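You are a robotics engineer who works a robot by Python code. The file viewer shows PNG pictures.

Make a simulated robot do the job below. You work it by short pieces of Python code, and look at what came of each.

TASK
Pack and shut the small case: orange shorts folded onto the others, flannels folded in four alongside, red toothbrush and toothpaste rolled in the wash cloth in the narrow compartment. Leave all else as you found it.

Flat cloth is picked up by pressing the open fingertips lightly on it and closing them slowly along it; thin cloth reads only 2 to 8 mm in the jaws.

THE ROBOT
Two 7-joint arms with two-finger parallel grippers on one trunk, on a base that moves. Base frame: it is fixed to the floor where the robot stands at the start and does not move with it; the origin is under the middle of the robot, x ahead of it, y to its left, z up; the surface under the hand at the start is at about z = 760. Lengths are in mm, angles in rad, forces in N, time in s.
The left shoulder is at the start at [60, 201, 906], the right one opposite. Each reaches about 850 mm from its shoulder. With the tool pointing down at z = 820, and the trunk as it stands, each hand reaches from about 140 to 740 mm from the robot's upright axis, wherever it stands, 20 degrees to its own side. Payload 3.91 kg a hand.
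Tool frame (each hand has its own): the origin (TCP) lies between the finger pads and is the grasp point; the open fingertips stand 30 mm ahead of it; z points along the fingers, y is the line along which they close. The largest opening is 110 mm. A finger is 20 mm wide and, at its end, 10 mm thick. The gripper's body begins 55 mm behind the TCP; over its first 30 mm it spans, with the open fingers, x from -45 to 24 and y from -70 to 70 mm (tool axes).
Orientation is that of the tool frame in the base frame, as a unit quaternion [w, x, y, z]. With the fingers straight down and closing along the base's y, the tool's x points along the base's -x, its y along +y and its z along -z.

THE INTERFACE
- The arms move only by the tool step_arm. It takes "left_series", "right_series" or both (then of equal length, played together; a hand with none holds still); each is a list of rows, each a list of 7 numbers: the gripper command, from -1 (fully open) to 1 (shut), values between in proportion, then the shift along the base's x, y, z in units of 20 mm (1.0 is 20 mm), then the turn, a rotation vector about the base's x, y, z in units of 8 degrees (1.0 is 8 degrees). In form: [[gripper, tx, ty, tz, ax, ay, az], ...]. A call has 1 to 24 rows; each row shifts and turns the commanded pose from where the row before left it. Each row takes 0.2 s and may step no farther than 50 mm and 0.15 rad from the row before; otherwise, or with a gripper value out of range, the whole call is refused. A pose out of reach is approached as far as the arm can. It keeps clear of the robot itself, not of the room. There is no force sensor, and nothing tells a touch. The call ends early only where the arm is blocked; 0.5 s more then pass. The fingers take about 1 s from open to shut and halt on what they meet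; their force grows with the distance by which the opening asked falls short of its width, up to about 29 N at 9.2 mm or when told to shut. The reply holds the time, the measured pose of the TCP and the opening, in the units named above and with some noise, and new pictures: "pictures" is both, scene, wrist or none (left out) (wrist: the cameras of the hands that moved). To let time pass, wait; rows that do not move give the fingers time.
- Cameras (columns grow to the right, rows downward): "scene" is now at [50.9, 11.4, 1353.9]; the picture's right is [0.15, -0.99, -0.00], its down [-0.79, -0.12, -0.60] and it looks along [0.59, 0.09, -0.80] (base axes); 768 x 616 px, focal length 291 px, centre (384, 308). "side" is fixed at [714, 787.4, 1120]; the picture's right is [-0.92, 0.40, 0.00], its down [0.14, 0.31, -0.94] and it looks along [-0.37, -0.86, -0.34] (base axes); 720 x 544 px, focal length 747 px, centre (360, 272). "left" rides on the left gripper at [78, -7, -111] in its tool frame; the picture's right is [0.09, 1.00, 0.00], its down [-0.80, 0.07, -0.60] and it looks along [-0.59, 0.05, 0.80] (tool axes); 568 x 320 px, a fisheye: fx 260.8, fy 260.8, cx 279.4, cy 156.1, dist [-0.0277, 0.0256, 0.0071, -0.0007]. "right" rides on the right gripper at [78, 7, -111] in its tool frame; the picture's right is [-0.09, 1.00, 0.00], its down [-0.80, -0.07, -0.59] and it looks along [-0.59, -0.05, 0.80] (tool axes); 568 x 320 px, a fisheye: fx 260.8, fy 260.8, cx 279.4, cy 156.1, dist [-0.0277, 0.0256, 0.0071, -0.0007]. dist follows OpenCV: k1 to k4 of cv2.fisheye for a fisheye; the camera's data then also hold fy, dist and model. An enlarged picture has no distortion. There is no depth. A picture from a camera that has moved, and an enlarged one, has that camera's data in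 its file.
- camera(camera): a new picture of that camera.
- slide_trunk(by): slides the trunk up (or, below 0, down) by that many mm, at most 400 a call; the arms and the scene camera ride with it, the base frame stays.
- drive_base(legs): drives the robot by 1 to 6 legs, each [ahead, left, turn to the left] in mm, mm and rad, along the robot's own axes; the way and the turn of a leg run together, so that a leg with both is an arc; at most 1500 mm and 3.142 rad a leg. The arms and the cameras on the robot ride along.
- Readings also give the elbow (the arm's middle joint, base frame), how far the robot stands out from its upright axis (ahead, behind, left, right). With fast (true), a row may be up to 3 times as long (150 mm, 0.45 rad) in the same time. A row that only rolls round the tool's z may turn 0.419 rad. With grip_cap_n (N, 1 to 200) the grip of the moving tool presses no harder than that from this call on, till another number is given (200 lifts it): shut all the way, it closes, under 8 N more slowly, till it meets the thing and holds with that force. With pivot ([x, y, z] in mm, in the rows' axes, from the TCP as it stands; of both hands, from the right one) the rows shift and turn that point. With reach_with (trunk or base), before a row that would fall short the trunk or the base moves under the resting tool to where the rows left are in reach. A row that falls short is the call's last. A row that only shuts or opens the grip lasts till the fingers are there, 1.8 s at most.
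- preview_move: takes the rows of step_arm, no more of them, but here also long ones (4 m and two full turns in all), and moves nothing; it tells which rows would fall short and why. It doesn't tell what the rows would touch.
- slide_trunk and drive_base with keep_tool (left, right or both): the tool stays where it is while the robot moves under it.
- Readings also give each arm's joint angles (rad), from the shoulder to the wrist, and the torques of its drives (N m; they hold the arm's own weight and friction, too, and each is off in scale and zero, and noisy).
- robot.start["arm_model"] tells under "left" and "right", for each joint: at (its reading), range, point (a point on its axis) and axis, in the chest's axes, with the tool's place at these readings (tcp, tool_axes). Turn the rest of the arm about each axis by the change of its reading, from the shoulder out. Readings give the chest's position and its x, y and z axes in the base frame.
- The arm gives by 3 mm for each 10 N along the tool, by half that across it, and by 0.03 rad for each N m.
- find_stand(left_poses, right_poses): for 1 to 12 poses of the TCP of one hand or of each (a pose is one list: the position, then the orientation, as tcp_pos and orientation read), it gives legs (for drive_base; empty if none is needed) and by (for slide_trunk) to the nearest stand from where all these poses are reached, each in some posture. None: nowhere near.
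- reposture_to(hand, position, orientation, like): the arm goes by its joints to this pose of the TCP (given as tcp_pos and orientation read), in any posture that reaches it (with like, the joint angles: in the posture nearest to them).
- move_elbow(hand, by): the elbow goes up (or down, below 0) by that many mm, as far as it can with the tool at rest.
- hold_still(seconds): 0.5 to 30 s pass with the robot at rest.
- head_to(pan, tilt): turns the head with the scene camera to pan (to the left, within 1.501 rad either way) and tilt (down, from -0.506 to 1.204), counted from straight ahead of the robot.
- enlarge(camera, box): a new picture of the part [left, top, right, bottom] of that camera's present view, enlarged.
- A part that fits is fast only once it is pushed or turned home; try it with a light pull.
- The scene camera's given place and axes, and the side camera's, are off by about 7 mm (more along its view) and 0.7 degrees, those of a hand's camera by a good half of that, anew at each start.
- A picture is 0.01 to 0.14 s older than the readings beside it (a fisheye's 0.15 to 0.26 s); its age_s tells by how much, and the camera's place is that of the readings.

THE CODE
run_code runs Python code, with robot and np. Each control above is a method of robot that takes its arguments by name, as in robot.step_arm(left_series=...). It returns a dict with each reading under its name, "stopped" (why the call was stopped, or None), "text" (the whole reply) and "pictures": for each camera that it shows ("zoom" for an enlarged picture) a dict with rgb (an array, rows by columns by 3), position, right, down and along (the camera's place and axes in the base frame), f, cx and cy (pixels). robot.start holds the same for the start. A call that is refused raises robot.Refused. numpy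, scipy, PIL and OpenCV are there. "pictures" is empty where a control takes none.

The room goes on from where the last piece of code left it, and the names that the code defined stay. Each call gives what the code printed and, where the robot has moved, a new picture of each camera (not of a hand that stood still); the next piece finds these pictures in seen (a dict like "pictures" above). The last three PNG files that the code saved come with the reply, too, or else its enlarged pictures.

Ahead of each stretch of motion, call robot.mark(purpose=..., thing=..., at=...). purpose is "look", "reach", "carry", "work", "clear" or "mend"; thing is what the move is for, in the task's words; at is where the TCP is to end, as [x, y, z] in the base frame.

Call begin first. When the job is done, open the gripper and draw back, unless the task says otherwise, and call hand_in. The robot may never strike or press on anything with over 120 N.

Request:
begin()

```text
The code runs in /workdir/runs/start0.
t: 0.0
left_tcp_pos: [495.9, 134.6, 935.3]
left_orientation: [-0.001, 0.0, 1.0, 0.0]
left_opening: 109.9
left_joint angles: [-0.318, 0.499, 0.002, 1.398, -0.34, 1.37, 0.41]
left_joint torques: [-4.17, -11.33, 1.67, -6.17, 0.02, -0.07, -0.05]
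left_elbow: [212.7, 255.9, 1201.2]
right_tcp_pos: [480.2, -221.6, 929.3]
right_orientation: [0.0, -0.001, 1.0, 0.0]
right_opening: 110.2
right_joint angles: [-0.222, 0.379, -0.11, 1.496, -0.316, 1.325, 0.204]
right_joint torques: [-4.01, -9.96, 1.93, -5.56, 0.07, 0.05, -0.03]
right_elbow: [180.1, -279.1, 1208.8]
trunk travel left (down, up): [-350.0, 240.0]
robot x, y, heading: [-0.0, -1.8, -0.002]
stands out: [545.0, 287.0, 326.0, 348.0]
chest position: [2.8, 0.7, 905.7]
chest axes: [[1.0, 0.0, -0.002], [0.0, 1.0, 0.0002], [0.002, -0.0002, 1.0]]
head pan, tilt: [0.147, 0.925]
at 0 s; pictures: scene, right, left, side
```

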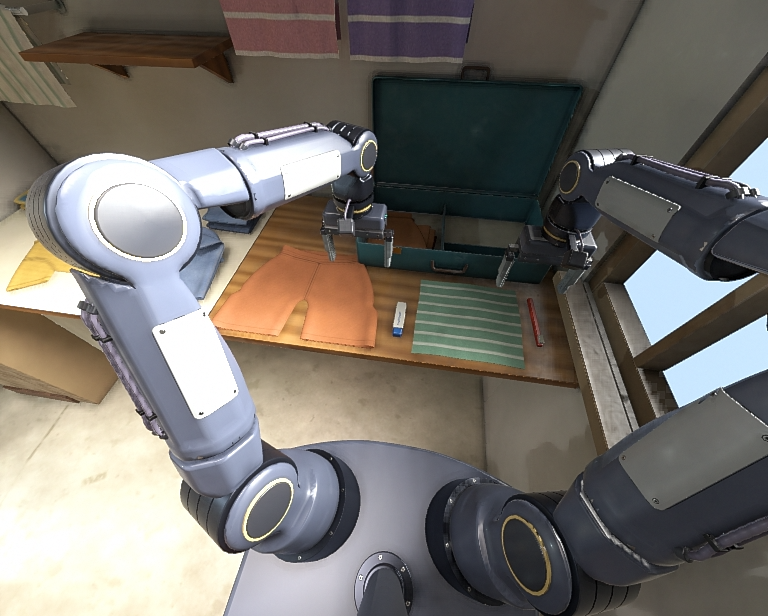

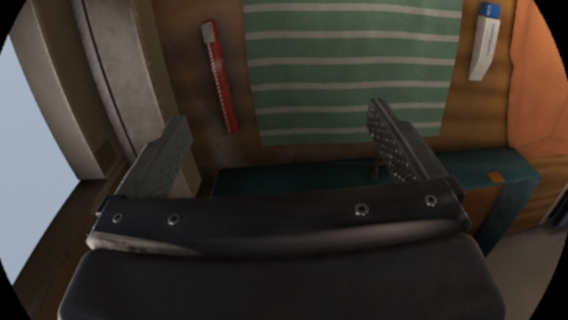

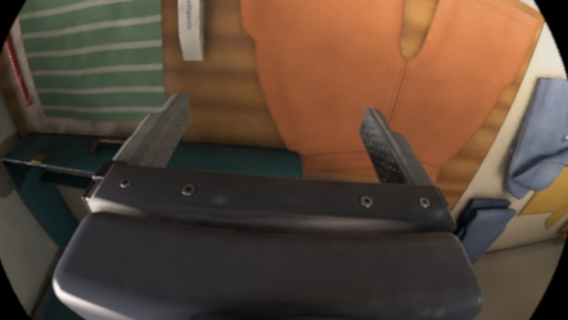

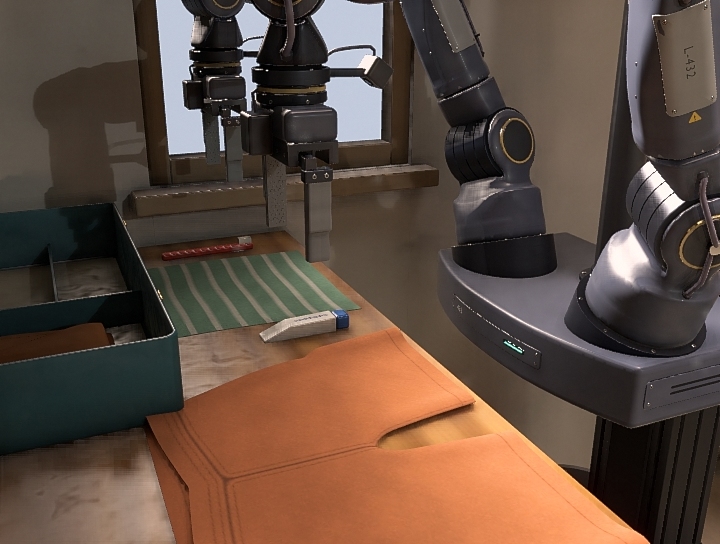

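```python
import cv2, os
from PIL import Image
print(robot.start.keys())
print(robot.start['arm_model'])
def save(p,name):
    Image.fromarray(p['rgb']).save(name)
r=robot.enlarge(camera='scene',box=[350,50,610,290]); save(r['pictures']['zoom'],'a.png'); print({k:v for k,v in r['pictures']['zoom'].items() if k!='rgb'}, r['pictures']['zoom']['rgb'].shape)
r=robot.enlarge(camera='scene',box=[0,150,300,400]); save(r['pictures']['zoom'],'b.png')
r=robot.enlarge(camera='scene',box=[200,200,600,420]); save(r['pictures']['zoom'],'c.png')
```

```text
dict_keys(['stopped', 'text', 't', 'left_tcp_pos', 'left_orientation', 'left_opening', 'left_joint angles', 'left_joint torques', 'left_elbow', 'right_tcp_pos', 'right_orientation', 'right_opening', 'right_joint angles', 'right_joint torques', 'right_elbow', 'trunk travel left (down, up)', 'robot x, y, heading', 'stands out', 'chest position', 'chest axes', 'head pan, tilt', 'pictures', 'arm_model'])
{'left': {'at': [-0.31835, 0.49882, 0.00192, 1.39801, -0.33999, 1.36991, 0.40928], 'range': [[-2.25147, 2.25147], [-1.46608, 2.05949], [-2.56563, 2.56563], [0.03491, 2.6529], [-2.86234, 2.86234], [-2.00713, 2.00713], [-3.00197, 3.00197]], 'point': [[58.5, 146.4, -150.9], [58.2, 201.6, 0.3], [104.1, 217.9, 89.2], [211.2, 255.9, 296.8], [301.0, 216.9, 277.1], [491.8, 134.2, 235.4], [492.1, 134.2, 165.4]], 'axis': [[-0.0019, 0.3431, 0.9393], [0.3136, 0.8921, -0.3252], [-0.4526, -0.1607, -0.8771], [0.3152, 0.8913, -0.3259], [-0.8996, 0.3901, 0.1967], [0.398, 0.9174, 0.0011], [-0.0031, 0.0002, 1.0]], 'slides': [False, False, False, False, False, False, False], 'tcp': [492.5, 134.1, 30.4], 'tool_axes': [[-1.0, 0.0, -0.0031], [0.0, 1.0, -0.0002], [0.0031, -0.0002, -1.0]]}, 'right': {'at': [-0.22148, 0.37839, -0.10996, 1.4954, -0.3166, 1.32401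, 0.20455], 'range': [[-2.25147, 2.25147], [-1.46608, 2.05949], [-2.56563, 2.56563], [0.03491, 2.6529], [-2.86234, 2.86234], [-2.00713, 2.00713], [-3.00197, 3.00197]], 'point': [[58.5, -146.1, -150.8], [58.2, -201.2, 0.4], [94.6, -225.8, 91.8], [179.4, -283.1, 305.1], [274.3, -263.4, 281.0], [475.9, -221.6, 229.7], [476.1, -221.6, 159.7]], 'axis': [[0.0019, 0.3427, -0.9394], [-0.2204, 0.9165, 0.3339], [0.3586, -0.2422, 0.9015], [-0.1196, 0.9459, 0.3017], [0.9502, 0.1972, -0.2415], [-0.2033, 0.9791, -0.0005], [0.0029, 0.0001, -1.0]], 'slides': [False, False, False, False, False, False, False], 'tcp': [476.5, -221.6, 24.7], 'tool_axes': [[-1.0, -0.0001, -0.0029], [-0.0001, 1.0, 0.0001], [0.0029, 0.0001, -1.0]]}}
{'position': array([  50.9,   11.4, 1353.9]), 'right': array([ 1.469e-01, -9.891e-01, -5.000e-04]), 'down': array([-0.7912, -0.1172, -0.6002]), 'along': array([ 0.5936,  0.0886, -0.7999]), 'f': 747.1, 'cx': 137.6, 'cy': 662.2, 'age_s': 0.03} (616, 768, 3)
at 0 s; pictures: a.png, b.png, c.png
```

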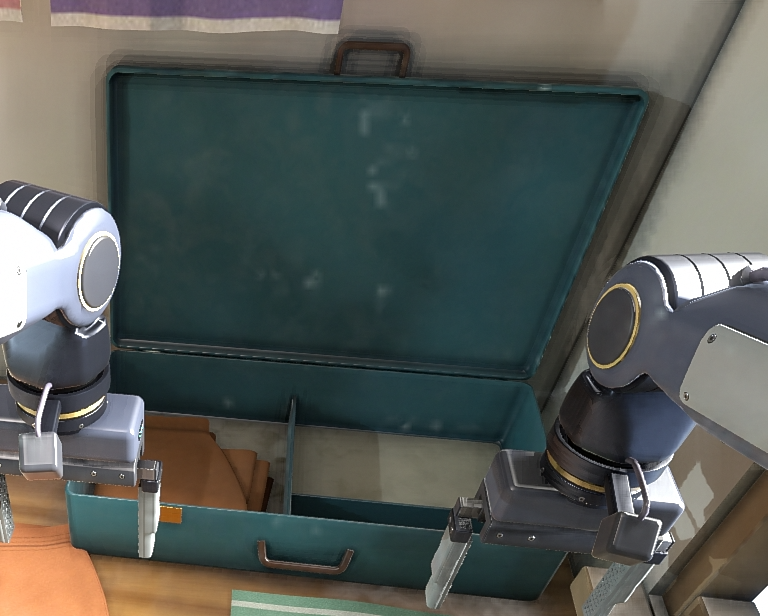

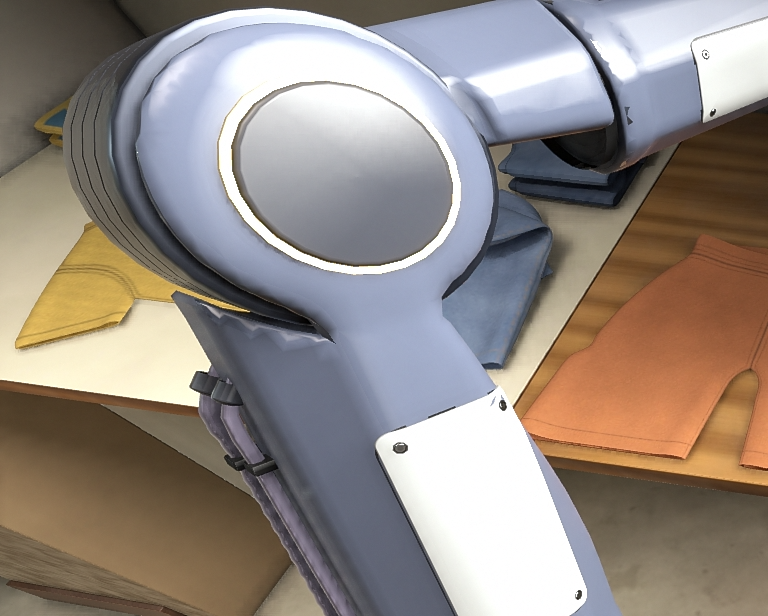

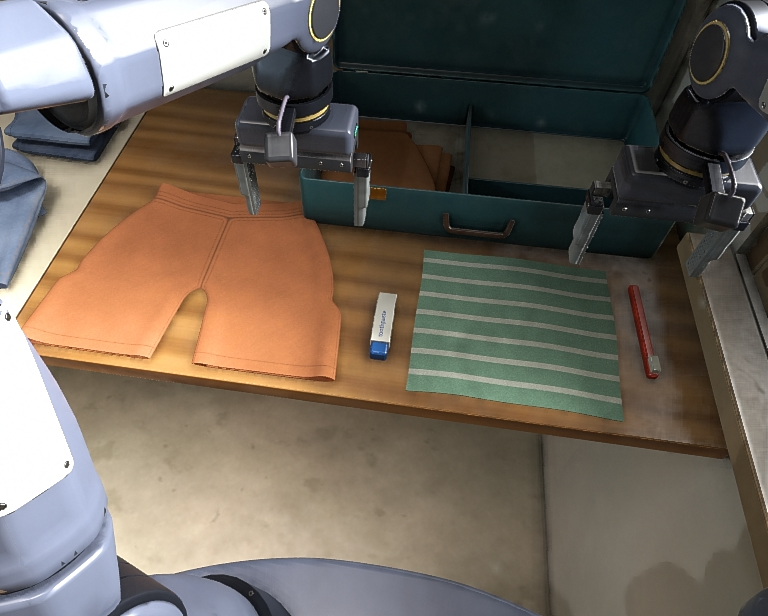

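```python
r=robot.enlarge(camera='left',box=[400,30,568,300]); save(r['pictures']['zoom'],'a.png')
r=robot.enlarge(camera='side',box=[0,180,240,460]); save(r['pictures']['zoom'],'b.png')
r=robot.enlarge(camera='scene',box=[160,180,290,320]); save(r['pictures']['zoom'],'c.png')
```

```text
at 0 s; pictures: a.png, b.png, c.png
```

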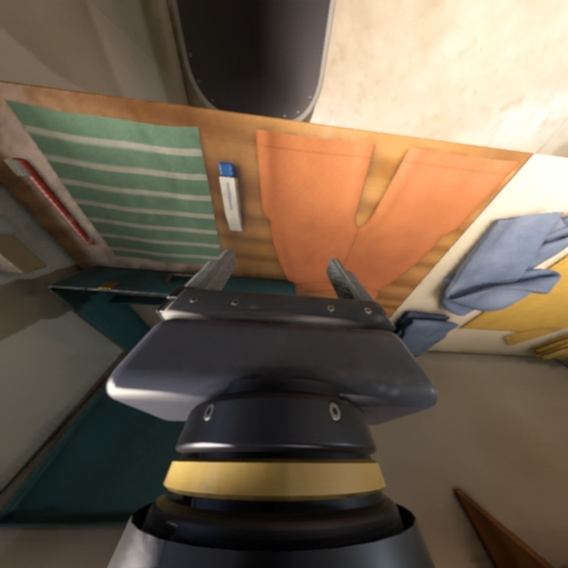

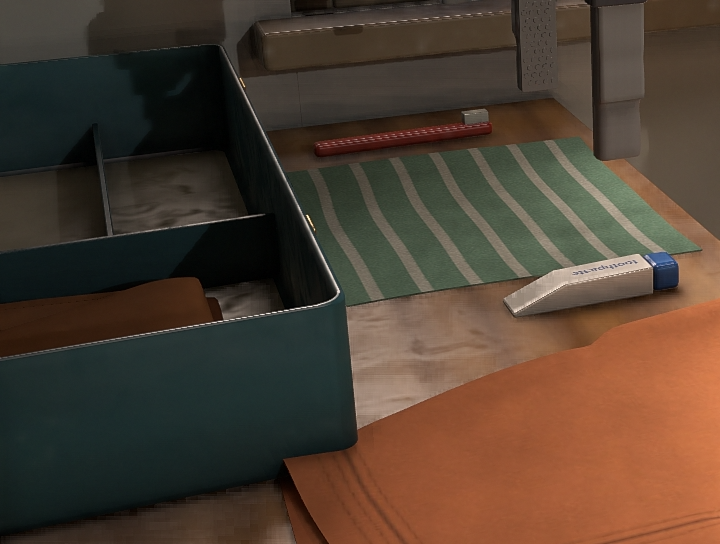

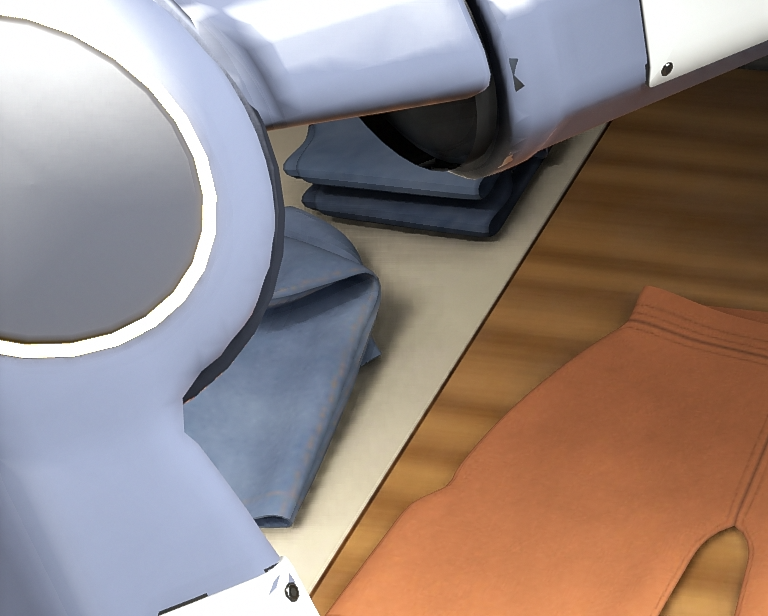

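```python
robot.mark(purpose='look',thing='flannels')
r=robot.head_to(pan=0.25,tilt=0.25)
save(r['pictures']['scene'],'a.png')
print(r['text'])
```

```text
t: 1.4
left_tcp_pos: [495.9, 134.3, 935.6]
left_orientation: [-0.001, 0.0, 1.0, 0.0]
left_opening: 109.9
left_joint angles: [-0.319, 0.499, 0.002, 1.396, -0.34, 1.372, 0.41]
left_joint torques: [-4.12, -11.42, 1.68, -6.19, 0.02, -0.06, -0.05]
left_elbow: [216.3, 254.5, 1202.8]
right_tcp_pos: [480.2, -221.9, 929.6]
right_orientation: [0.0, -0.001, 1.0, 0.0]
right_opening: 110.2
right_joint angles: [-0.222, 0.379, -0.11, 1.494, -0.316, 1.326, 0.204]
right_joint torques: [-3.92, -9.93, 1.87, -5.9, 0.05, 0.04, 0.0]
right_elbow: [180.1, -279.1, 1208.8]
trunk travel left (down, up): [-350.0, 240.0]
robot x, y, heading: [-0.0, -1.8, -0.002]
stands out: [546.0, 287.0, 326.0, 348.0]
chest position: [2.8, 0.7, 905.7]
chest axes: [[1.0, 0.0, -0.002], [0.0, 1.0, 0.0002], [0.002, -0.0002, 1.0]]
head pan, tilt: [0.251, 0.248]
at 1 s; pictures: scene, side, a.png
```

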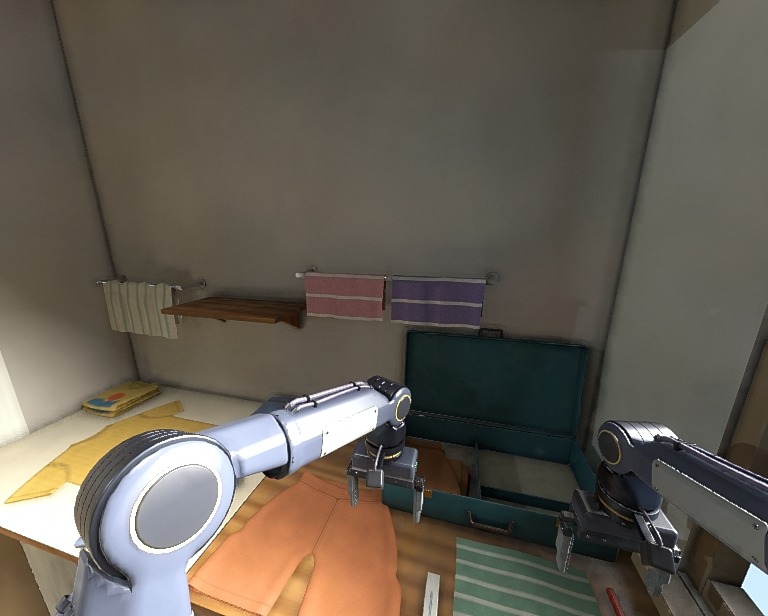

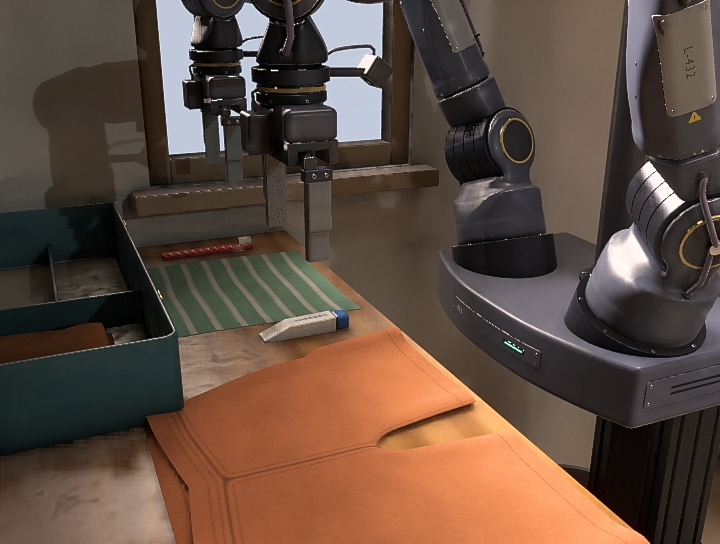

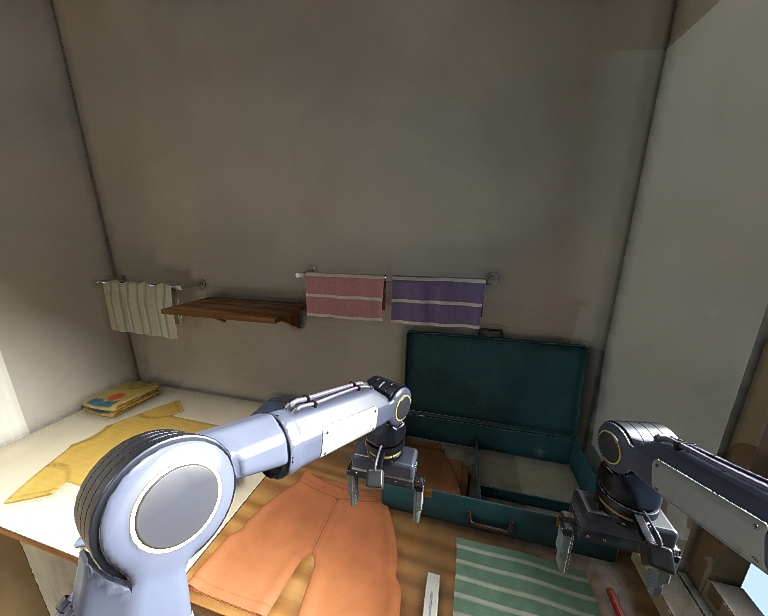

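```python
P={}
def zoom(cam,box,name=None):
    r=robot.enlarge(camera=cam,box=box); p=r['pictures']['zoom']
    if name:
        save(p,name+'.png'); P[name]=p
    return p
P['s0']=robot.start['pictures']['scene']; P['side0']=robot.start['pictures']['side']
P['l0']=robot.start['pictures']['left']; P['r0']=robot.start['pictures']['right']
P['s1']=seen['scene']
zoom('scene',[285,230,515,380],'z1')
zoom('scene',[70,240,290,440],'z2')
zoom('scene',[380,310,620,580],'z3')
for k in ['s0','s1','l0','side0']: print(k,{a:b for a,b in P[k].items() if a!='rgb'})
```

```text
s0 {'position': array([  50.9,   11.4, 1353.9]), 'right': array([ 1.469e-01, -9.891e-01, -5.000e-04]), 'down': array([-0.7912, -0.1172, -0.6002]), 'along': array([ 0.5936,  0.0886, -0.7999]), 'f': 291.1, 'cx': 384.0, 'cy': 308.0, 'age_s': 0.03}
s1 {'position': array([  71. ,   24.9, 1417.3]), 'right': array([ 2.484e-01, -9.687e-01, -7.000e-04]), 'down': array([-0.2402, -0.0609, -0.9688]), 'along': array([ 0.9384,  0.2408, -0.2478]), 'f': 291.1, 'cx': 384.0, 'cy': 308.0, 'age_s': 0.015}
l0 {'position': array([ 416.9,  127.1, 1045.6]), 'right': array([-8.820e-02,  9.961e-01,  2.000e-04]), 'down': array([0.8002, 0.0707, 0.5955]), 'along': array([ 0.5932,  0.0527, -0.8033]), 'f': 260.8, 'cx': 279.4, 'cy': 156.1, 'fy': 260.8, 'dist': array([-0.0277,  0.0256,  0.0071, -0.0007]), 'model': 'fisheye', 'age_s': 0.182}
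side0 {'position': array([ 714. ,  787.4, 1120. ]), 'right': array([-0.9182,  0.3962,  0.    ]), 'down': array([ 0.1358,  0.3147, -0.9394]), 'along': array([-0.3722, -0.8626, -0.3427]), 'f': 747.3, 'cx': 360.0, 'cy': 272.0, 'age_s': 0.025}
at 1 s; pictures: z1.png, z2.png, z3.png
```

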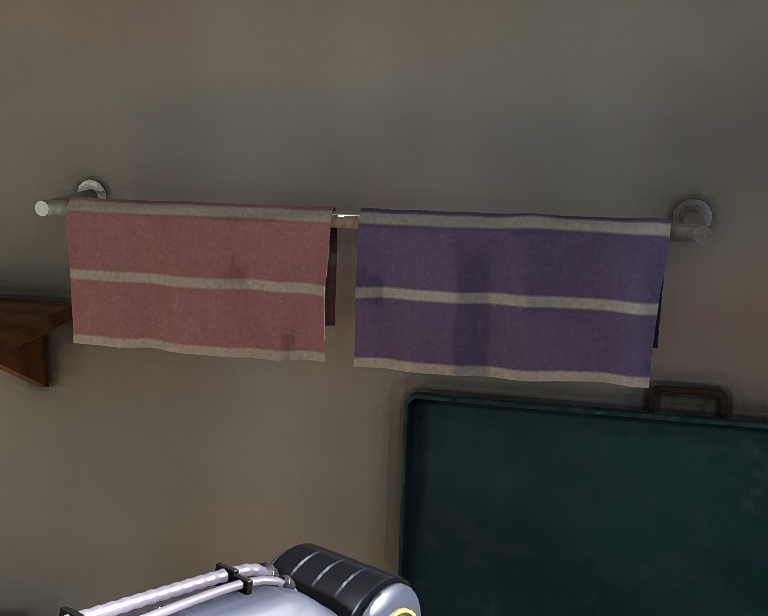

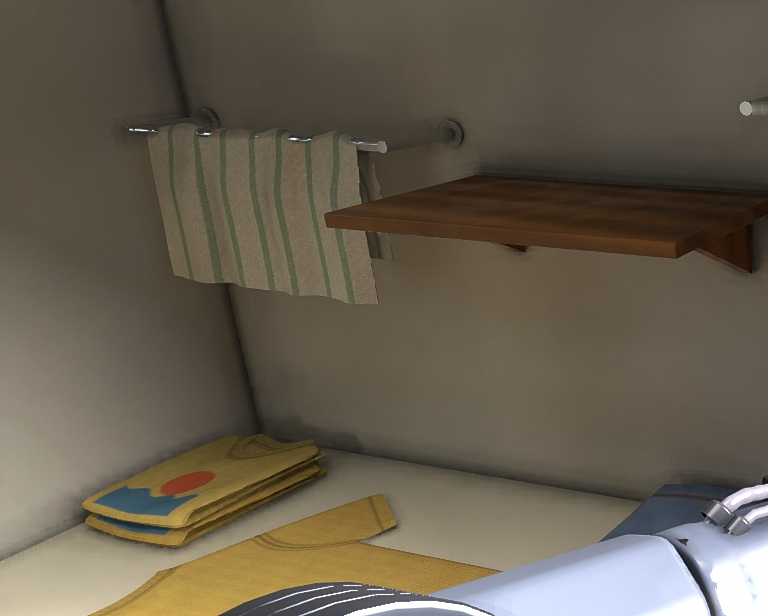

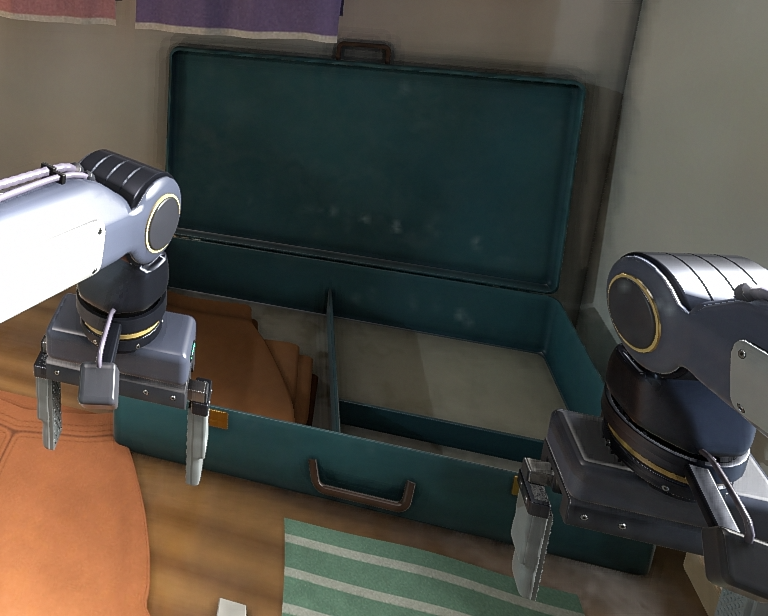

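```python
def ray(p,u,v):
    if p.get('model')=='fisheye':
        K=np.array([[p['f'],0,p['cx']],[0,p['fy'],p['cy']],[0,0,1.]])
        xd=(u-p['cx'])/p['f']; yd=(v-p['cy'])/p['fy']; td=np.hypot(xd,yd); k=p['dist']; t=td
        for _ in range(20):
            f=t*(1+k[0]*t**2+k[1]*t**4+k[2]*t**6+k[3]*t**8)-td
            df=1+3*k[0]*t**2+5*k[1]*t**4+7*k[2]*t**6+9*k[3]*t**8
            t-=f/df
        s=np.sin(t)/max(td,1e-9)
        d=np.array(p['right'])*xd*s+np.array(p['down'])*yd*s+np.array(p['along'])*np.cos(t)
    else:
        d=np.array(p['right'])*(u-p['cx'])/p['f']+np.array(p['down'])*(v-p['cy'])/p.get('fy',p['f'])+np.array(p['along'])
    return np.array(p['position'],float),d/np.linalg.norm(d)
def hit(p,u,v,z=760,ax=2):
    if isinstance(p,str): p=P[p]
    o,d=ray(p,u,v); return o+d*(z-o[ax])/d[ax]
def tri(*obs):
    A=np.zeros((3,3));b=np.zeros(3);R=[]
    for p,u,v in obs:
        if isinstance(p,str): p=P[p]
        o,d=ray(p,u,v); M=np.eye(3)-np.outer(d,d); A+=M;b+=M@o;R.append((o,M))
    x=np.linalg.solve(A,b); return x.round(1),[round(float(np.linalg.norm(M@(x-o))),1) for o,M in R]
def proj(p,X):
    if isinstance(p,str): p=P[p]
    d=np.array(X,float)-p['position']; x,y,z=d@p['right'],d@p['down'],d@p['along']
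    if p.get('model')=='fisheye':
        r=np.hypot(x,y); t=np.arctan2(r,z); k=p['dist']; td=t*(1+k[0]*t**2+k[1]*t**4+k[2]*t**6+k[3]*t**8)
        return np.array([p['cx']+p['f']*td*x/r,p['cy']+p['fy']*td*y/r])
    return np.array([p['cx']+p['f']*x/z,p['cy']+p['f']*y/z])
np.set_printoptions(suppress=True,precision=1,linewidth=160)
print('cloth corners')
for n,a,b in [('near-left',(412,352),(360,308)),('near-right',(523,367),(296,251)),('far-left',(421,280),(180,337))]:
    print(n,tri(('s0',*a),('side0',*b)),hit('s0',*a),hit('side0',*b))
print('far right',hit('s0',517,291))
print('shorts')
for n,a,b in [('right hem outer',(374,348),(396,327)),('right hem inner',(301,340),(475,402)),('left hem inner',(279,335),(508,433)),('crotch',(305,299),(377,444))]:
    print(n,tri(('s0',*a),('side0',*b)),hit('s0',*a),hit('side0',*b))
for n,a in [('left hem outer',(213,326)),('waist left',(284,244)),('waist right',(357,254)),('table near-left',(207,330)),('table near right',(578,385)),('tp cap',(397,335)),('tp tail',(401,302)),('brush head',(541,346)),('brush tail',(530,299))]:
    print(n,hit('s0',*a))
print('case')
print('FL top',tri(('s0',357,236),('side0',177,333)))
print('FL bottom',tri(('s0',359,262),('side0',184,408)))
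print('FR top',hit('side0',113,204,840))
print('div front top',tri(('s0',443,249),('side0',141,291)))
```

```text
cloth corners
near-left (array([374.7,  -3.7, 759.3]), [2.1, 2.1]) [376.4  -4.8 760. ] [374.7   1.  760. ]
near-right (array([ 374.4, -250.7,  758.5]), [1.6, 1.6]) [ 375.2 -251.1  760. ] [ 375.5 -243.1  760. ]
far-left (array([597.5,  -7.9, 760. ]), [3.4, 3.4]) [601.7  -9.3 760. ] [595.9  -2.  760. ]
far right [ 599.7 -265.3  760. ]
shorts
right hem outer (array([367.4,  83.3, 767.9]), [2.2, 2.2]) [373.9  83.1 760. ] [358.7  70.3 760. ]
right hem inner (array([367.8, 257. , 761.4]), [1.4, 1.4]) [369.7 256.8 760. ] [365.6 256.1 760. ]
left hem inner (array([371.5, 314.1, 761.9]), [3.4, 3.4]) [375.3 313.1 760. ] [367.4 314.3 760. ]
crotch (array([484.9, 285.5, 763.2]), [3.3, 3.3]) [490.5 285.6 760. ] [480.9 284.3 760. ]
left hem outer [376.3 481.6 760. ]
waist left [688.7 415.3 760. ]
waist right [677.8 185.7 760. ]
table near-left [363.3 490.2 760. ]
table near right [ 349.5 -361.2  760. ]
tp cap [416.6  34.7 760. ]
tp tail [517.3  36.5 760. ]
brush head [ 435.9 -299.7  760. ]
brush tail [ 576.5 -295.5  760. ]
case
FL top (array([632. , 174.1, 853.3]), [10.5, 10.5])
FL bottom (array([627.7, 171.3, 771.8]), [4.8, 4.8])
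FR top [ 625.7 -325.3  840. ]
div front top (array([640. , -49.7, 820.2]), [19.1, 19.1])
at 1 s; pictures: none, as the robot has not moved
```

```python
zoom('scene',[385,405,505,525],'z4')
zoom('scene',[470,410,630,570],'z5')
zoom('side',[0,190,200,460],'z6')
```

```text
at 1 s; pictures: z4.png, z5.png, z6.png
```

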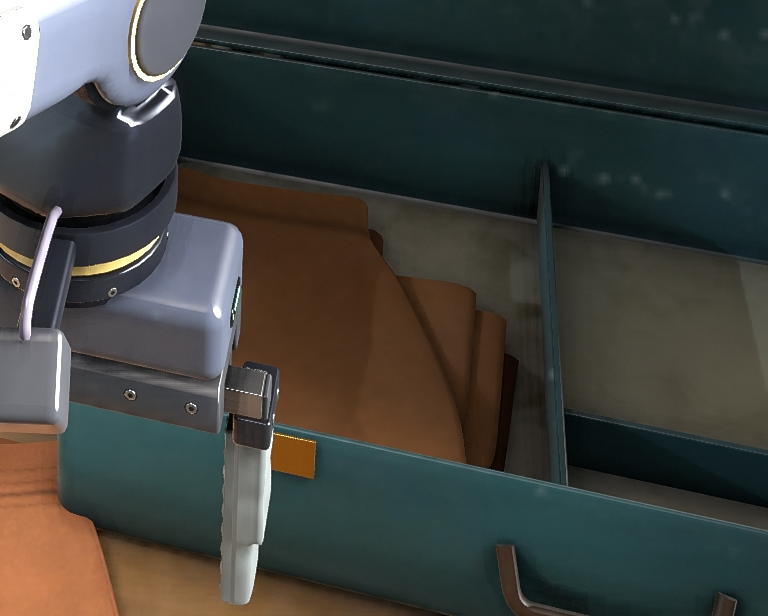

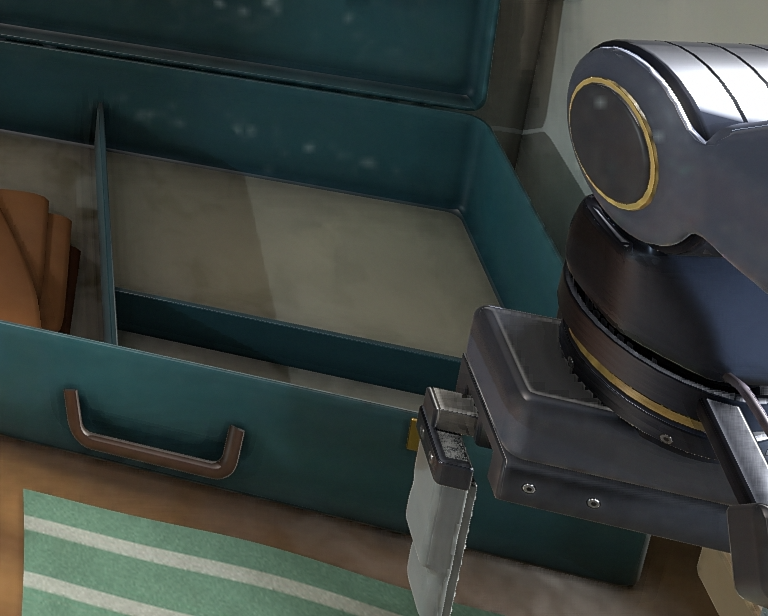

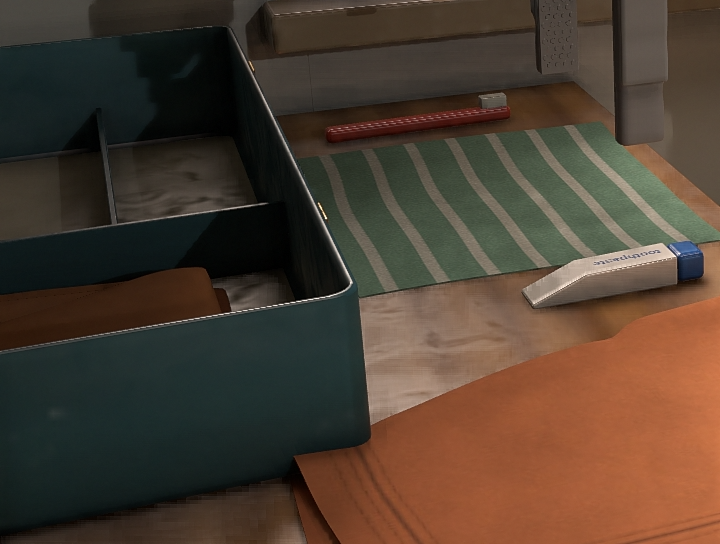

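```python
print('FL bottom',hit('z6',368,441),hit('z4',64,508))
print('FL top', tri(('z6',352,286),('z4',60,405)))
print('latch L', tri(('z6',322,211),('z4',292,456)))
print('div front top', tri(('z6',284,203),('z4',563,505)))
print('T junction top', tri(('z6',116,223),('z4',566,411)))
print('FR bottom',hit('z5',635,586), 'front bottom', hit('z5',250,492),hit('z5',20,440))
for z in (840,850,855,860):
    print(z,'FLtop',hit('z6',352,286,z),'FRtop',hit('z6',230,28,z),'front',hit('z4',400,450,z),hit('z4',700,518,z),'BR',hit('z5',484,118,z),'back',hit('z5',100,55,z))
print('floor BR',hit('z5',460,211,765),'back floor',hit('z5',112,150,765),hit('z4',183,160,765), hit('z4',538,218,765))
for z in (820,825,830): print(z,'div',hit('z6',284,203,z),hit('z6',116,223,z),hit('z6',99,109,z),hit('z4',566,411,z),hit('z4',544,163,z))
print('narrow floor', hit('z6',105,146,765),hit('z6',236,135,765))
print('rail lower corners')
for n,a,b in [('pinkL',(236,55),(74,343)),('pinkR',(340,58),(325,361)),('purL',(350,60),(354,366)),('purR',(463,62),(650,387))]:
    print(n,tri(('s0',*a),('z1',*b)))
print('lid TL',tri(('s0',374,76),('z1',408,394)),'lid handle',tri(('s0',476,66),('z1',689,388)))
```

```text
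FL bottom [623.5 158.7 760. ] [637.4 174.1 760. ]
FL top (array([622.9, 170. , 841.3]), [3.7, 3.7])
latch L (array([621. ,  63.7, 839. ]), [1.1, 1.1])
div front top (array([635.4, -50.9, 812.3]), [10.8, 10.8])
T junction top (array([717. , -61.9, 800.7]), [1.3, 1.3])
FR bottom [ 627.1 -324.5  760. ] front bottom [ 629.6 -133.4  760. ] [628.5  -3.8 760. ]
840 FLtop [624.5 160.8 840. ] FRtop [ 624.1 -325.2  840. ] front [633.7  17.4 840. ] [ 631.1 -107.8  840. ] BR [ 901.9 -331.5  840. ] back [908.4 -57.3 840. ]
850 FLtop [627.7 183.2 850. ] FRtop [ 627.3 -285.5  850. ] front [624.   17.5 850. ] [ 621.4 -105.5  850. ] BR [ 887.5 -325.3  850. ] back [893.9 -55.9 850. ]
855 FLtop [629.3 194.4 855. ] FRtop [ 628.9 -265.6  855. ] front [619.1  17.6 855. ] [ 616.5 -104.4  855. ] BR [ 880.3 -322.2  855. ] back [886.6 -55.2 855. ]
860 FLtop [630.9 205.6 860. ] FRtop [ 630.5 -245.7  860. ] front [614.2  17.7 860. ] [ 611.7 -103.2  860. ] BR [ 873.1 -319.1  860. ] back [879.4 -54.5 860. ]
floor BR [ 890.5 -322.5  765. ] back floor [892.7 -71.5 765. ] [894.4 161.6 765. ] [896.2 -58.6 765. ]
820 div [632.4  -7.7 820. ] [717.6 -13.2 820. ] [ 718.5 -225.9  820. ] [694.9 -58.7 820. ] [875.2 -57.1 820. ]
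825 div [633.7   5.5 825. ] [717.6   0.1 825. ] [ 718.5 -209.1  825. ] [689.7 -58.  825. ] [868.4 -56.4 825. ]
830 div [635.1  18.8 830. ] [717.5  13.4 830. ] [ 718.4 -192.2  830. ] [684.5 -57.3 830. ] [861.7 -55.7 830. ]
narrow floor [ 718.7 -318.   765. ] [ 630.1 -306.2  765. ]
rail lower corners
pinkL (array([ 878.7,  486.7, 1163.2]), [0.4, 0.4])
pinkR (array([ 860.9,  231.7, 1169.6]), [0.9, 0.9])
purL (array([ 854.9,  206. , 1168.6]), [0.8, 0.8])
purR (array([ 817.9,  -36.1, 1181.4]), [0.1, 0.1])
lid TL (array([ 927.9,  168.3, 1122.4]), [1.5, 1.5]) lid handle (array([ 895.1,  -72.2, 1158.4]), [1.3, 1.3])
at 1 s; pictures: none, as the robot has not moved
```

```python
print('floor pts',hit('s0',101,402,0),hit('s0',120,378,0),hit('s0',0,385,0),hit('s0',484,380,0),hit('s0',485,470,0))
print('plate', hit('side0',440,255,0,1),hit('side0',438,300,0,1),hit('side0',632,428,200,1), hit('s0',365,441,800))
print('sill',hit('side0',135,195,-360,1),hit('side0',438,172,-360,1))
print('wall back', hit('z2',400,462,760),hit('z2',600,492,760),hit('z2',260,430,760), hit('z5',520,130,760))
from scipy.spatial.transform import Rotation as Rot
AM=robot.start['arm_model']
def fk(hand,q,full=False):
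    m=AM[hand]; R=np.eye(3); t=np.zeros(3); pts=[];axs=[]
    for i in range(7):
        a=np.array(m['axis'][i]);a/=np.linalg.norm(a);p=np.array(m['point'][i])
        pts.append(R@p+t);axs.append(R@a)
        Ri=Rot.from_rotvec(a*(q[i]-m['at'][i])).as_matrix()
        t=R@(p-Ri@p)+t; R=R@Ri
    pos=R@np.array(m['tcp'])+t; Rt=R@np.array(m['tool_axes']).T
    return (pos,Rt,np.array(pts),np.array(axs)) if full else (pos,Rt)
print(fk('left',AM['left']['at']))
zoom('scene',[0,500,200,616],'z7')
```

```text
floor pts [ 317.1 1391.3    0. ] [ 438.4 1384.9    0. ] [ 320.2 1936.8    0. ] [ 690.9 -388.5    0. ] [ 294.7 -370.4    0. ]
plate [263.3   0.  814.2] [263.7   0.  752.4] [103.8 200.  635.1] [165.7  62.8 800. ]
sill [ 589.9 -360.   841.8] [  67.8 -360.   831.6]
wall back [ 956.8 1143.2  760. ] [960.9 818.  760. ] [ 979.1 1430.8  760. ] [1008.1 -404.7  760. ]
(array([492.5, 134.1,  30.4]), array([[-1.,  0.,  0.],
       [ 0.,  1., -0.],
       [-0., -0., -1.]]))
at 1 s; pictures: z7.png
```

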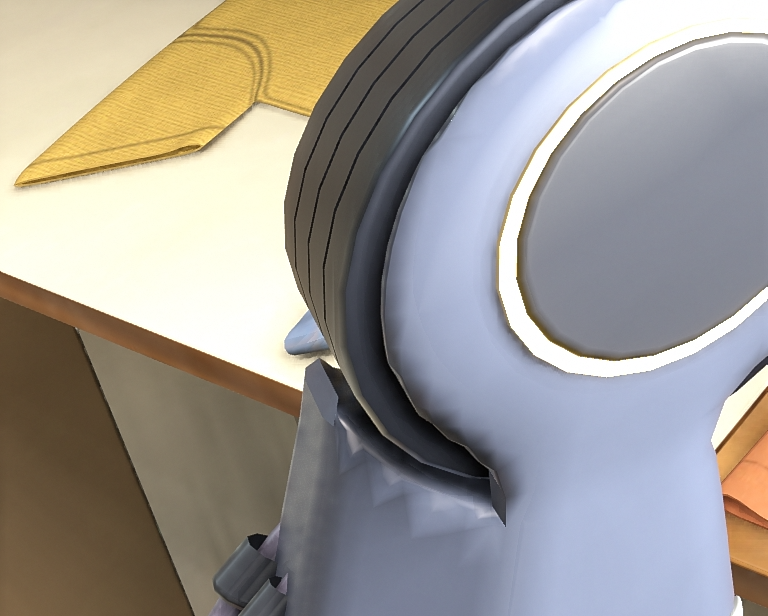

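```python
from scipy.optimize import least_squares
R0=np.array([[-1,0,0],[0,1,0],[0,0,-1.]])
def Rx(a): return Rot.from_euler('x',a,degrees=True).as_matrix()
def Ry(a): return Rot.from_euler('y',a,degrees=True).as_matrix()
def Rz(a): return Rot.from_euler('z',a,degrees=True).as_matrix()
def ik(hand,pos,R,stand,q0=None,w=3.0):
    bx,by,h,dz=stand; Rb=Rz(h); c=np.array([bx,by,0])+Rb@np.array([2.8,0,905.7+dz])
    p=Rb.T@(np.array(pos,float)-c); Rt=Rb.T@R
    m=AM[hand]; qr=np.array(m['at']); q0=qr if q0 is None else np.array(q0); lo,hi=np.array(m['range']).T
    def f(q):
        a,b=fk(hand,q); return np.r_[a-p,200*Rot.from_matrix(b@Rt.T).as_rotvec(),w*0.3*(q-q0)*np.array([1,1,1.5,.5,.5,.5,.2])]
    s=least_squares(f,np.clip(q0,lo+.051,hi-.051),bounds=(lo+.05,hi-.05))
    a,b,pts,ax=fk(hand,s.x,True)
    W=lambda v:(Rb@np.array(v).T).T+c
    return dict(q=s.x,err=np.linalg.norm(s.fun[:6]),sh=W(pts[1]),el=W(pts[3]),wr=W(pts[5]),tcp=W(a),R=Rb@b)
def segd(a,b,c,d):
    s=np.linspace(0,1,15)[:,None]; A=a+(b-a)*s;B=c+(d-c)*s
    return np.min(np.linalg.norm(A[:,None]-B[None],axis=2))
def gap(L,Rr):
    S=lambda k:[(k['sh'],k['el'],60),(k['el'],k['wr'],50),(k['wr'],k['tcp']-k['R'][:,2]*70,65)]
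    return min(segd(a,b,c,d)-r1-r2 for a,b,r1 in S(L) for c,d,r2 in S(Rr))
path=[((665,390,790),(400,455,790),0),((662,300,900),(400,285,960),-15),((660,210,800),(400,110,800),-30)]
for stand in [(60,250,0,90),(60,350,0,90),(80,400,-15,90),(80,450,-25,90),(60,500,-35,90),(100,400,-20,150),(100,300,0,150)]:
    out=[];ql=qr=None
    for pl,pr,t in path:
        R=Rx(-t)@R0
        L=ik('left',pl,R,stand,ql);Rr=ik('right',pr,R,stand,qr);ql=L['q'];qr=Rr['q']
        out.append((round(L['err']),round(Rr['err']),round(gap(L,Rr))))
    print(stand,out)
print('left near')
for stand in [(60,250,0,90),(60,150,0,90),(80,150,15,90),(80,100,25,90),(100,200,0,150),(80,200,15,150)]:
    out=[];ql=qr=None
    for pr,pl,t in path:
        R=Rx(-t)@R0
        L=ik('left',pl,R,stand,ql);Rr=ik('right',pr,R,stand,qr);ql=L['q'];qr=Rr['q']
        out.append((round(L['err']),round(Rr['err']),round(gap(L,Rr))))
    print(stand,out)
print((Rx(30)@R0)[:,2])
```

```text
(60, 250, 0, 90) [(0, 0, -3), (0, 0, 21), (0, 0, 110)]
(60, 350, 0, 90) [(0, 0, 18), (0, 0, 31), (35, 0, 112)]
(80, 400, -15, 90) [(0, 0, 32), (0, 0, 71), (11, 0, 126)]
(80, 450, -25, 90) [(0, 0, 40), (0, 0, 85), (12, 0, 133)]
(60, 500, -35, 90) [(0, 0, 49), (0, 0, 87), (22, 0, 133)]
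(100, 400, -20, 150) [(0, 0, 42), (0, 0, 91), (0, 0, 144)]
(100, 300, 0, 150) [(0, 0, 19), (0, 0, 58), (0, 0, 128)]
left near
(60, 250, 0, 90) [(0, 0, 90), (0, 0, -9), (0, 0, -16)]
(60, 150, 0, 90) [(0, 36, 104), (0, 0, 20), (0, 0, -1)]
(80, 150, 15, 90) [(0, 0, 120), (0, 0, 41), (0, 0, 0)]
(80, 100, 25, 90) [(0, 0, 129), (0, 0, 58), (0, 0, 5)]
(100, 200, 0, 150) [(0, 0, 109), (0, 0, 29), (0, 0, 1)]
(80, 200, 15, 150) [(0, 0, 126), (0, 0, 45), (0, 0, -6)]
[ 0.   0.5 -0.9]
at 1 s; pictures: none, as the robot has not moved
```

```python
robot.mark(purpose='reach',thing='orange shorts',at=[665,390,800])
r=robot.slide_trunk(by=130)
r=robot.drive_base(legs=[[90,330,-0.175]])
r=robot.head_to(pan=0.1,tilt=0.95)
print(r['text']); last=r
P['s2']=r['pictures']['scene']
```

```text
t: 7.4
left_tcp_pos: [630.4, 359.1, 1063.4]
left_orientation: [-0.002, 0.089, 0.996, 0.0]
left_opening: 109.9
left_joint angles: [-0.319, 0.499, -0.002, 1.4, -0.339, 1.368, 0.408]
left_joint torques: [-4.12, -11.49, 1.5, -6.24, 0.01, -0.06, -0.05]
left_elbow: [374.2, 533.1, 1332.2]
right_tcp_pos: [551.6, 13.2, 1059.1]
right_orientation: [-0.001, 0.09, 0.996, -0.001]
right_opening: 110.2
right_joint angles: [-0.22, 0.379, -0.11, 1.496, -0.316, 1.325, 0.204]
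right_joint torques: [-3.9, -10.3, 1.86, -5.45, 0.05, 0.02, -0.05]
right_elbow: [246.6, 5.4, 1341.7]
trunk travel left (down, up): [-480.0, 110.0]
robot x, y, heading: [116.9, 317.2, -0.179]
stands out: [546.0, 287.0, 325.0, 349.0]
chest position: [121.3, 314.8, 1036.4]
chest axes: [[0.9842, -0.1769, -0.002], [0.1769, 0.9842, 0.0002], [0.0019, -0.0005, 1.0]]
head pan, tilt: [0.099, 0.949]
at 7 s; pictures: scene, right, left, side
```

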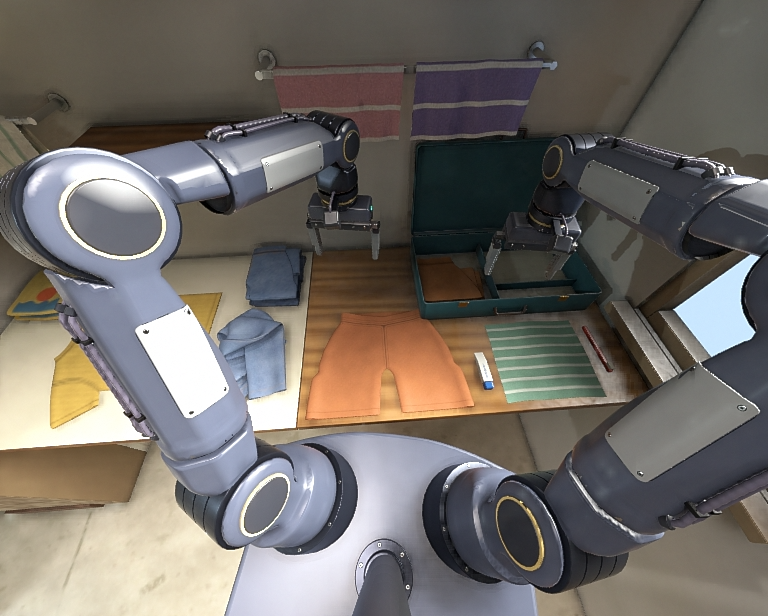

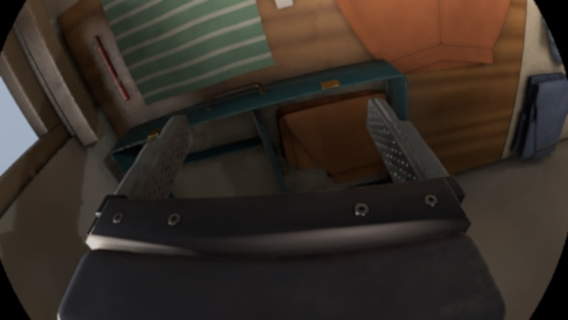

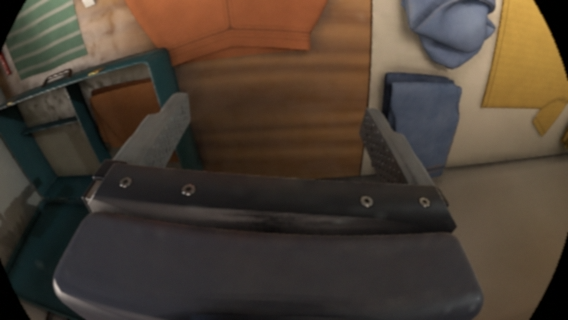

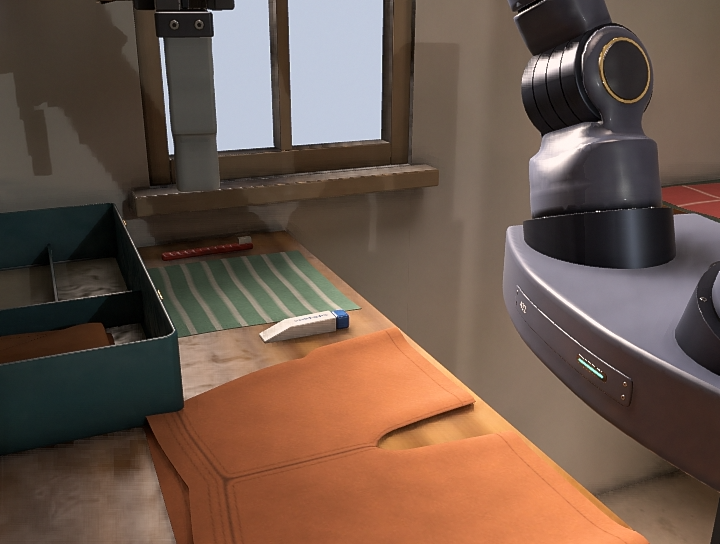

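```python
def projN(p,X):
    d=X-p['position']; x,y,z=d@p['right'],d@p['down'],d@p['along']
    if p.get('model')=='fisheye':
        r=np.hypot(x,y)+1e-9; t=np.arctan2(r,z); k=p['dist']; td=t*(1+k[0]*t**2+k[1]*t**4+k[2]*t**6+k[3]*t**8)
        return p['cx']+p['f']*td*x/r,p['cy']+p['fy']*td*y/r
    z=np.where(z>1,z,1e-3)
    return p['cx']+p['f']*x/z,p['cy']+p['f']*y/z
def ortho(p,x0,x1,y0,y1,z=762,name='o',s=None,step=50,gam=0.8):
    if isinstance(p,str): p=P[p]
    s=s or min(1000/(y1-y0),900/(x1-x0))
    W=int((y1-y0)*s);H=int((x1-x0)*s)
    Y,X=np.meshgrid(y1-np.arange(W)/s,x1-np.arange(H)/s)
    u,v=projN(p,np.stack([X,Y,np.full_like(X,z)],-1))
    im=cv2.remap(p['rgb'],(u-.5).astype('f4'),(v-.5).astype('f4'),cv2.INTER_CUBIC)
    im=(255*(im/255.)**gam).astype('u1'); ov=im.copy()
    for x in range(int(np.ceil(x0/step))*step,x1+1,step):
        r=int((x1-x)*s); cv2.line(ov,(0,r),(W,r),(255,255,255),1); cv2.putText(im,str(x),(2,r-3),0,.45,(0,255,255),1);cv2.putText(ov,str(x),(2,r-3),0,.45,(0,255,255),1)
    for y in range(int(np.ceil(y0/step))*step,y1+1,step):
        c=int((y1-y)*s); cv2.line(ov,(c,0),(c,H),(255,255,255),1); cv2.putText(im,str(y),(c+2,12),0,.45,(0,255,255),1);cv2.putText(ov,str(y),(c+2,12),0,.45,(0,255,255),1)
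    im=cv2.addWeighted(im,.7,ov,.3,0)
    Image.fromarray(im).save(name+'.png'); print(name,'px->mm: x=%g-row/%.3f, y=%g-col/%.3f'%(x1,s,y1,s))
def zbox(cam,x0,x1,y0,y1,z=762,z2=None):
    p=robot.camera(camera=cam)['pictures'][cam]
    uv=np.array([proj(p,(x,y,zz)) for x in(x0,x1) for y in(y0,y1) for zz in (z,z2 or z)])
    h,w=p['rgb'].shape[:2]
    b=[max(0,uv[:,0].min()),max(0,uv[:,1].min()),min(w,uv[:,0].max()),min(h,uv[:,1].max())]
    return zoom(cam,[int(round(a)) for a in b])
def top(x0,x1,y0,y1,z=762,name='o',cam='scene',**k):
    p=zbox(cam,x0,x1,y0,y1,z); P[name]=p; ortho(p,x0,x1,y0,y1,z,name,**k)
top(330,730,50,530,765,'o1',s=2)
top(590,930,-360,200,790,'o2')
zoom('scene',[245,30,570,150],'z8')
```

```text
o1 px->mm: x=730-row/2.000, y=530-col/2.000
o2 px->mm: x=930-row/1.786, y=200-col/1.786
at 7 s; pictures: o1.png, o2.png, z8.png
```

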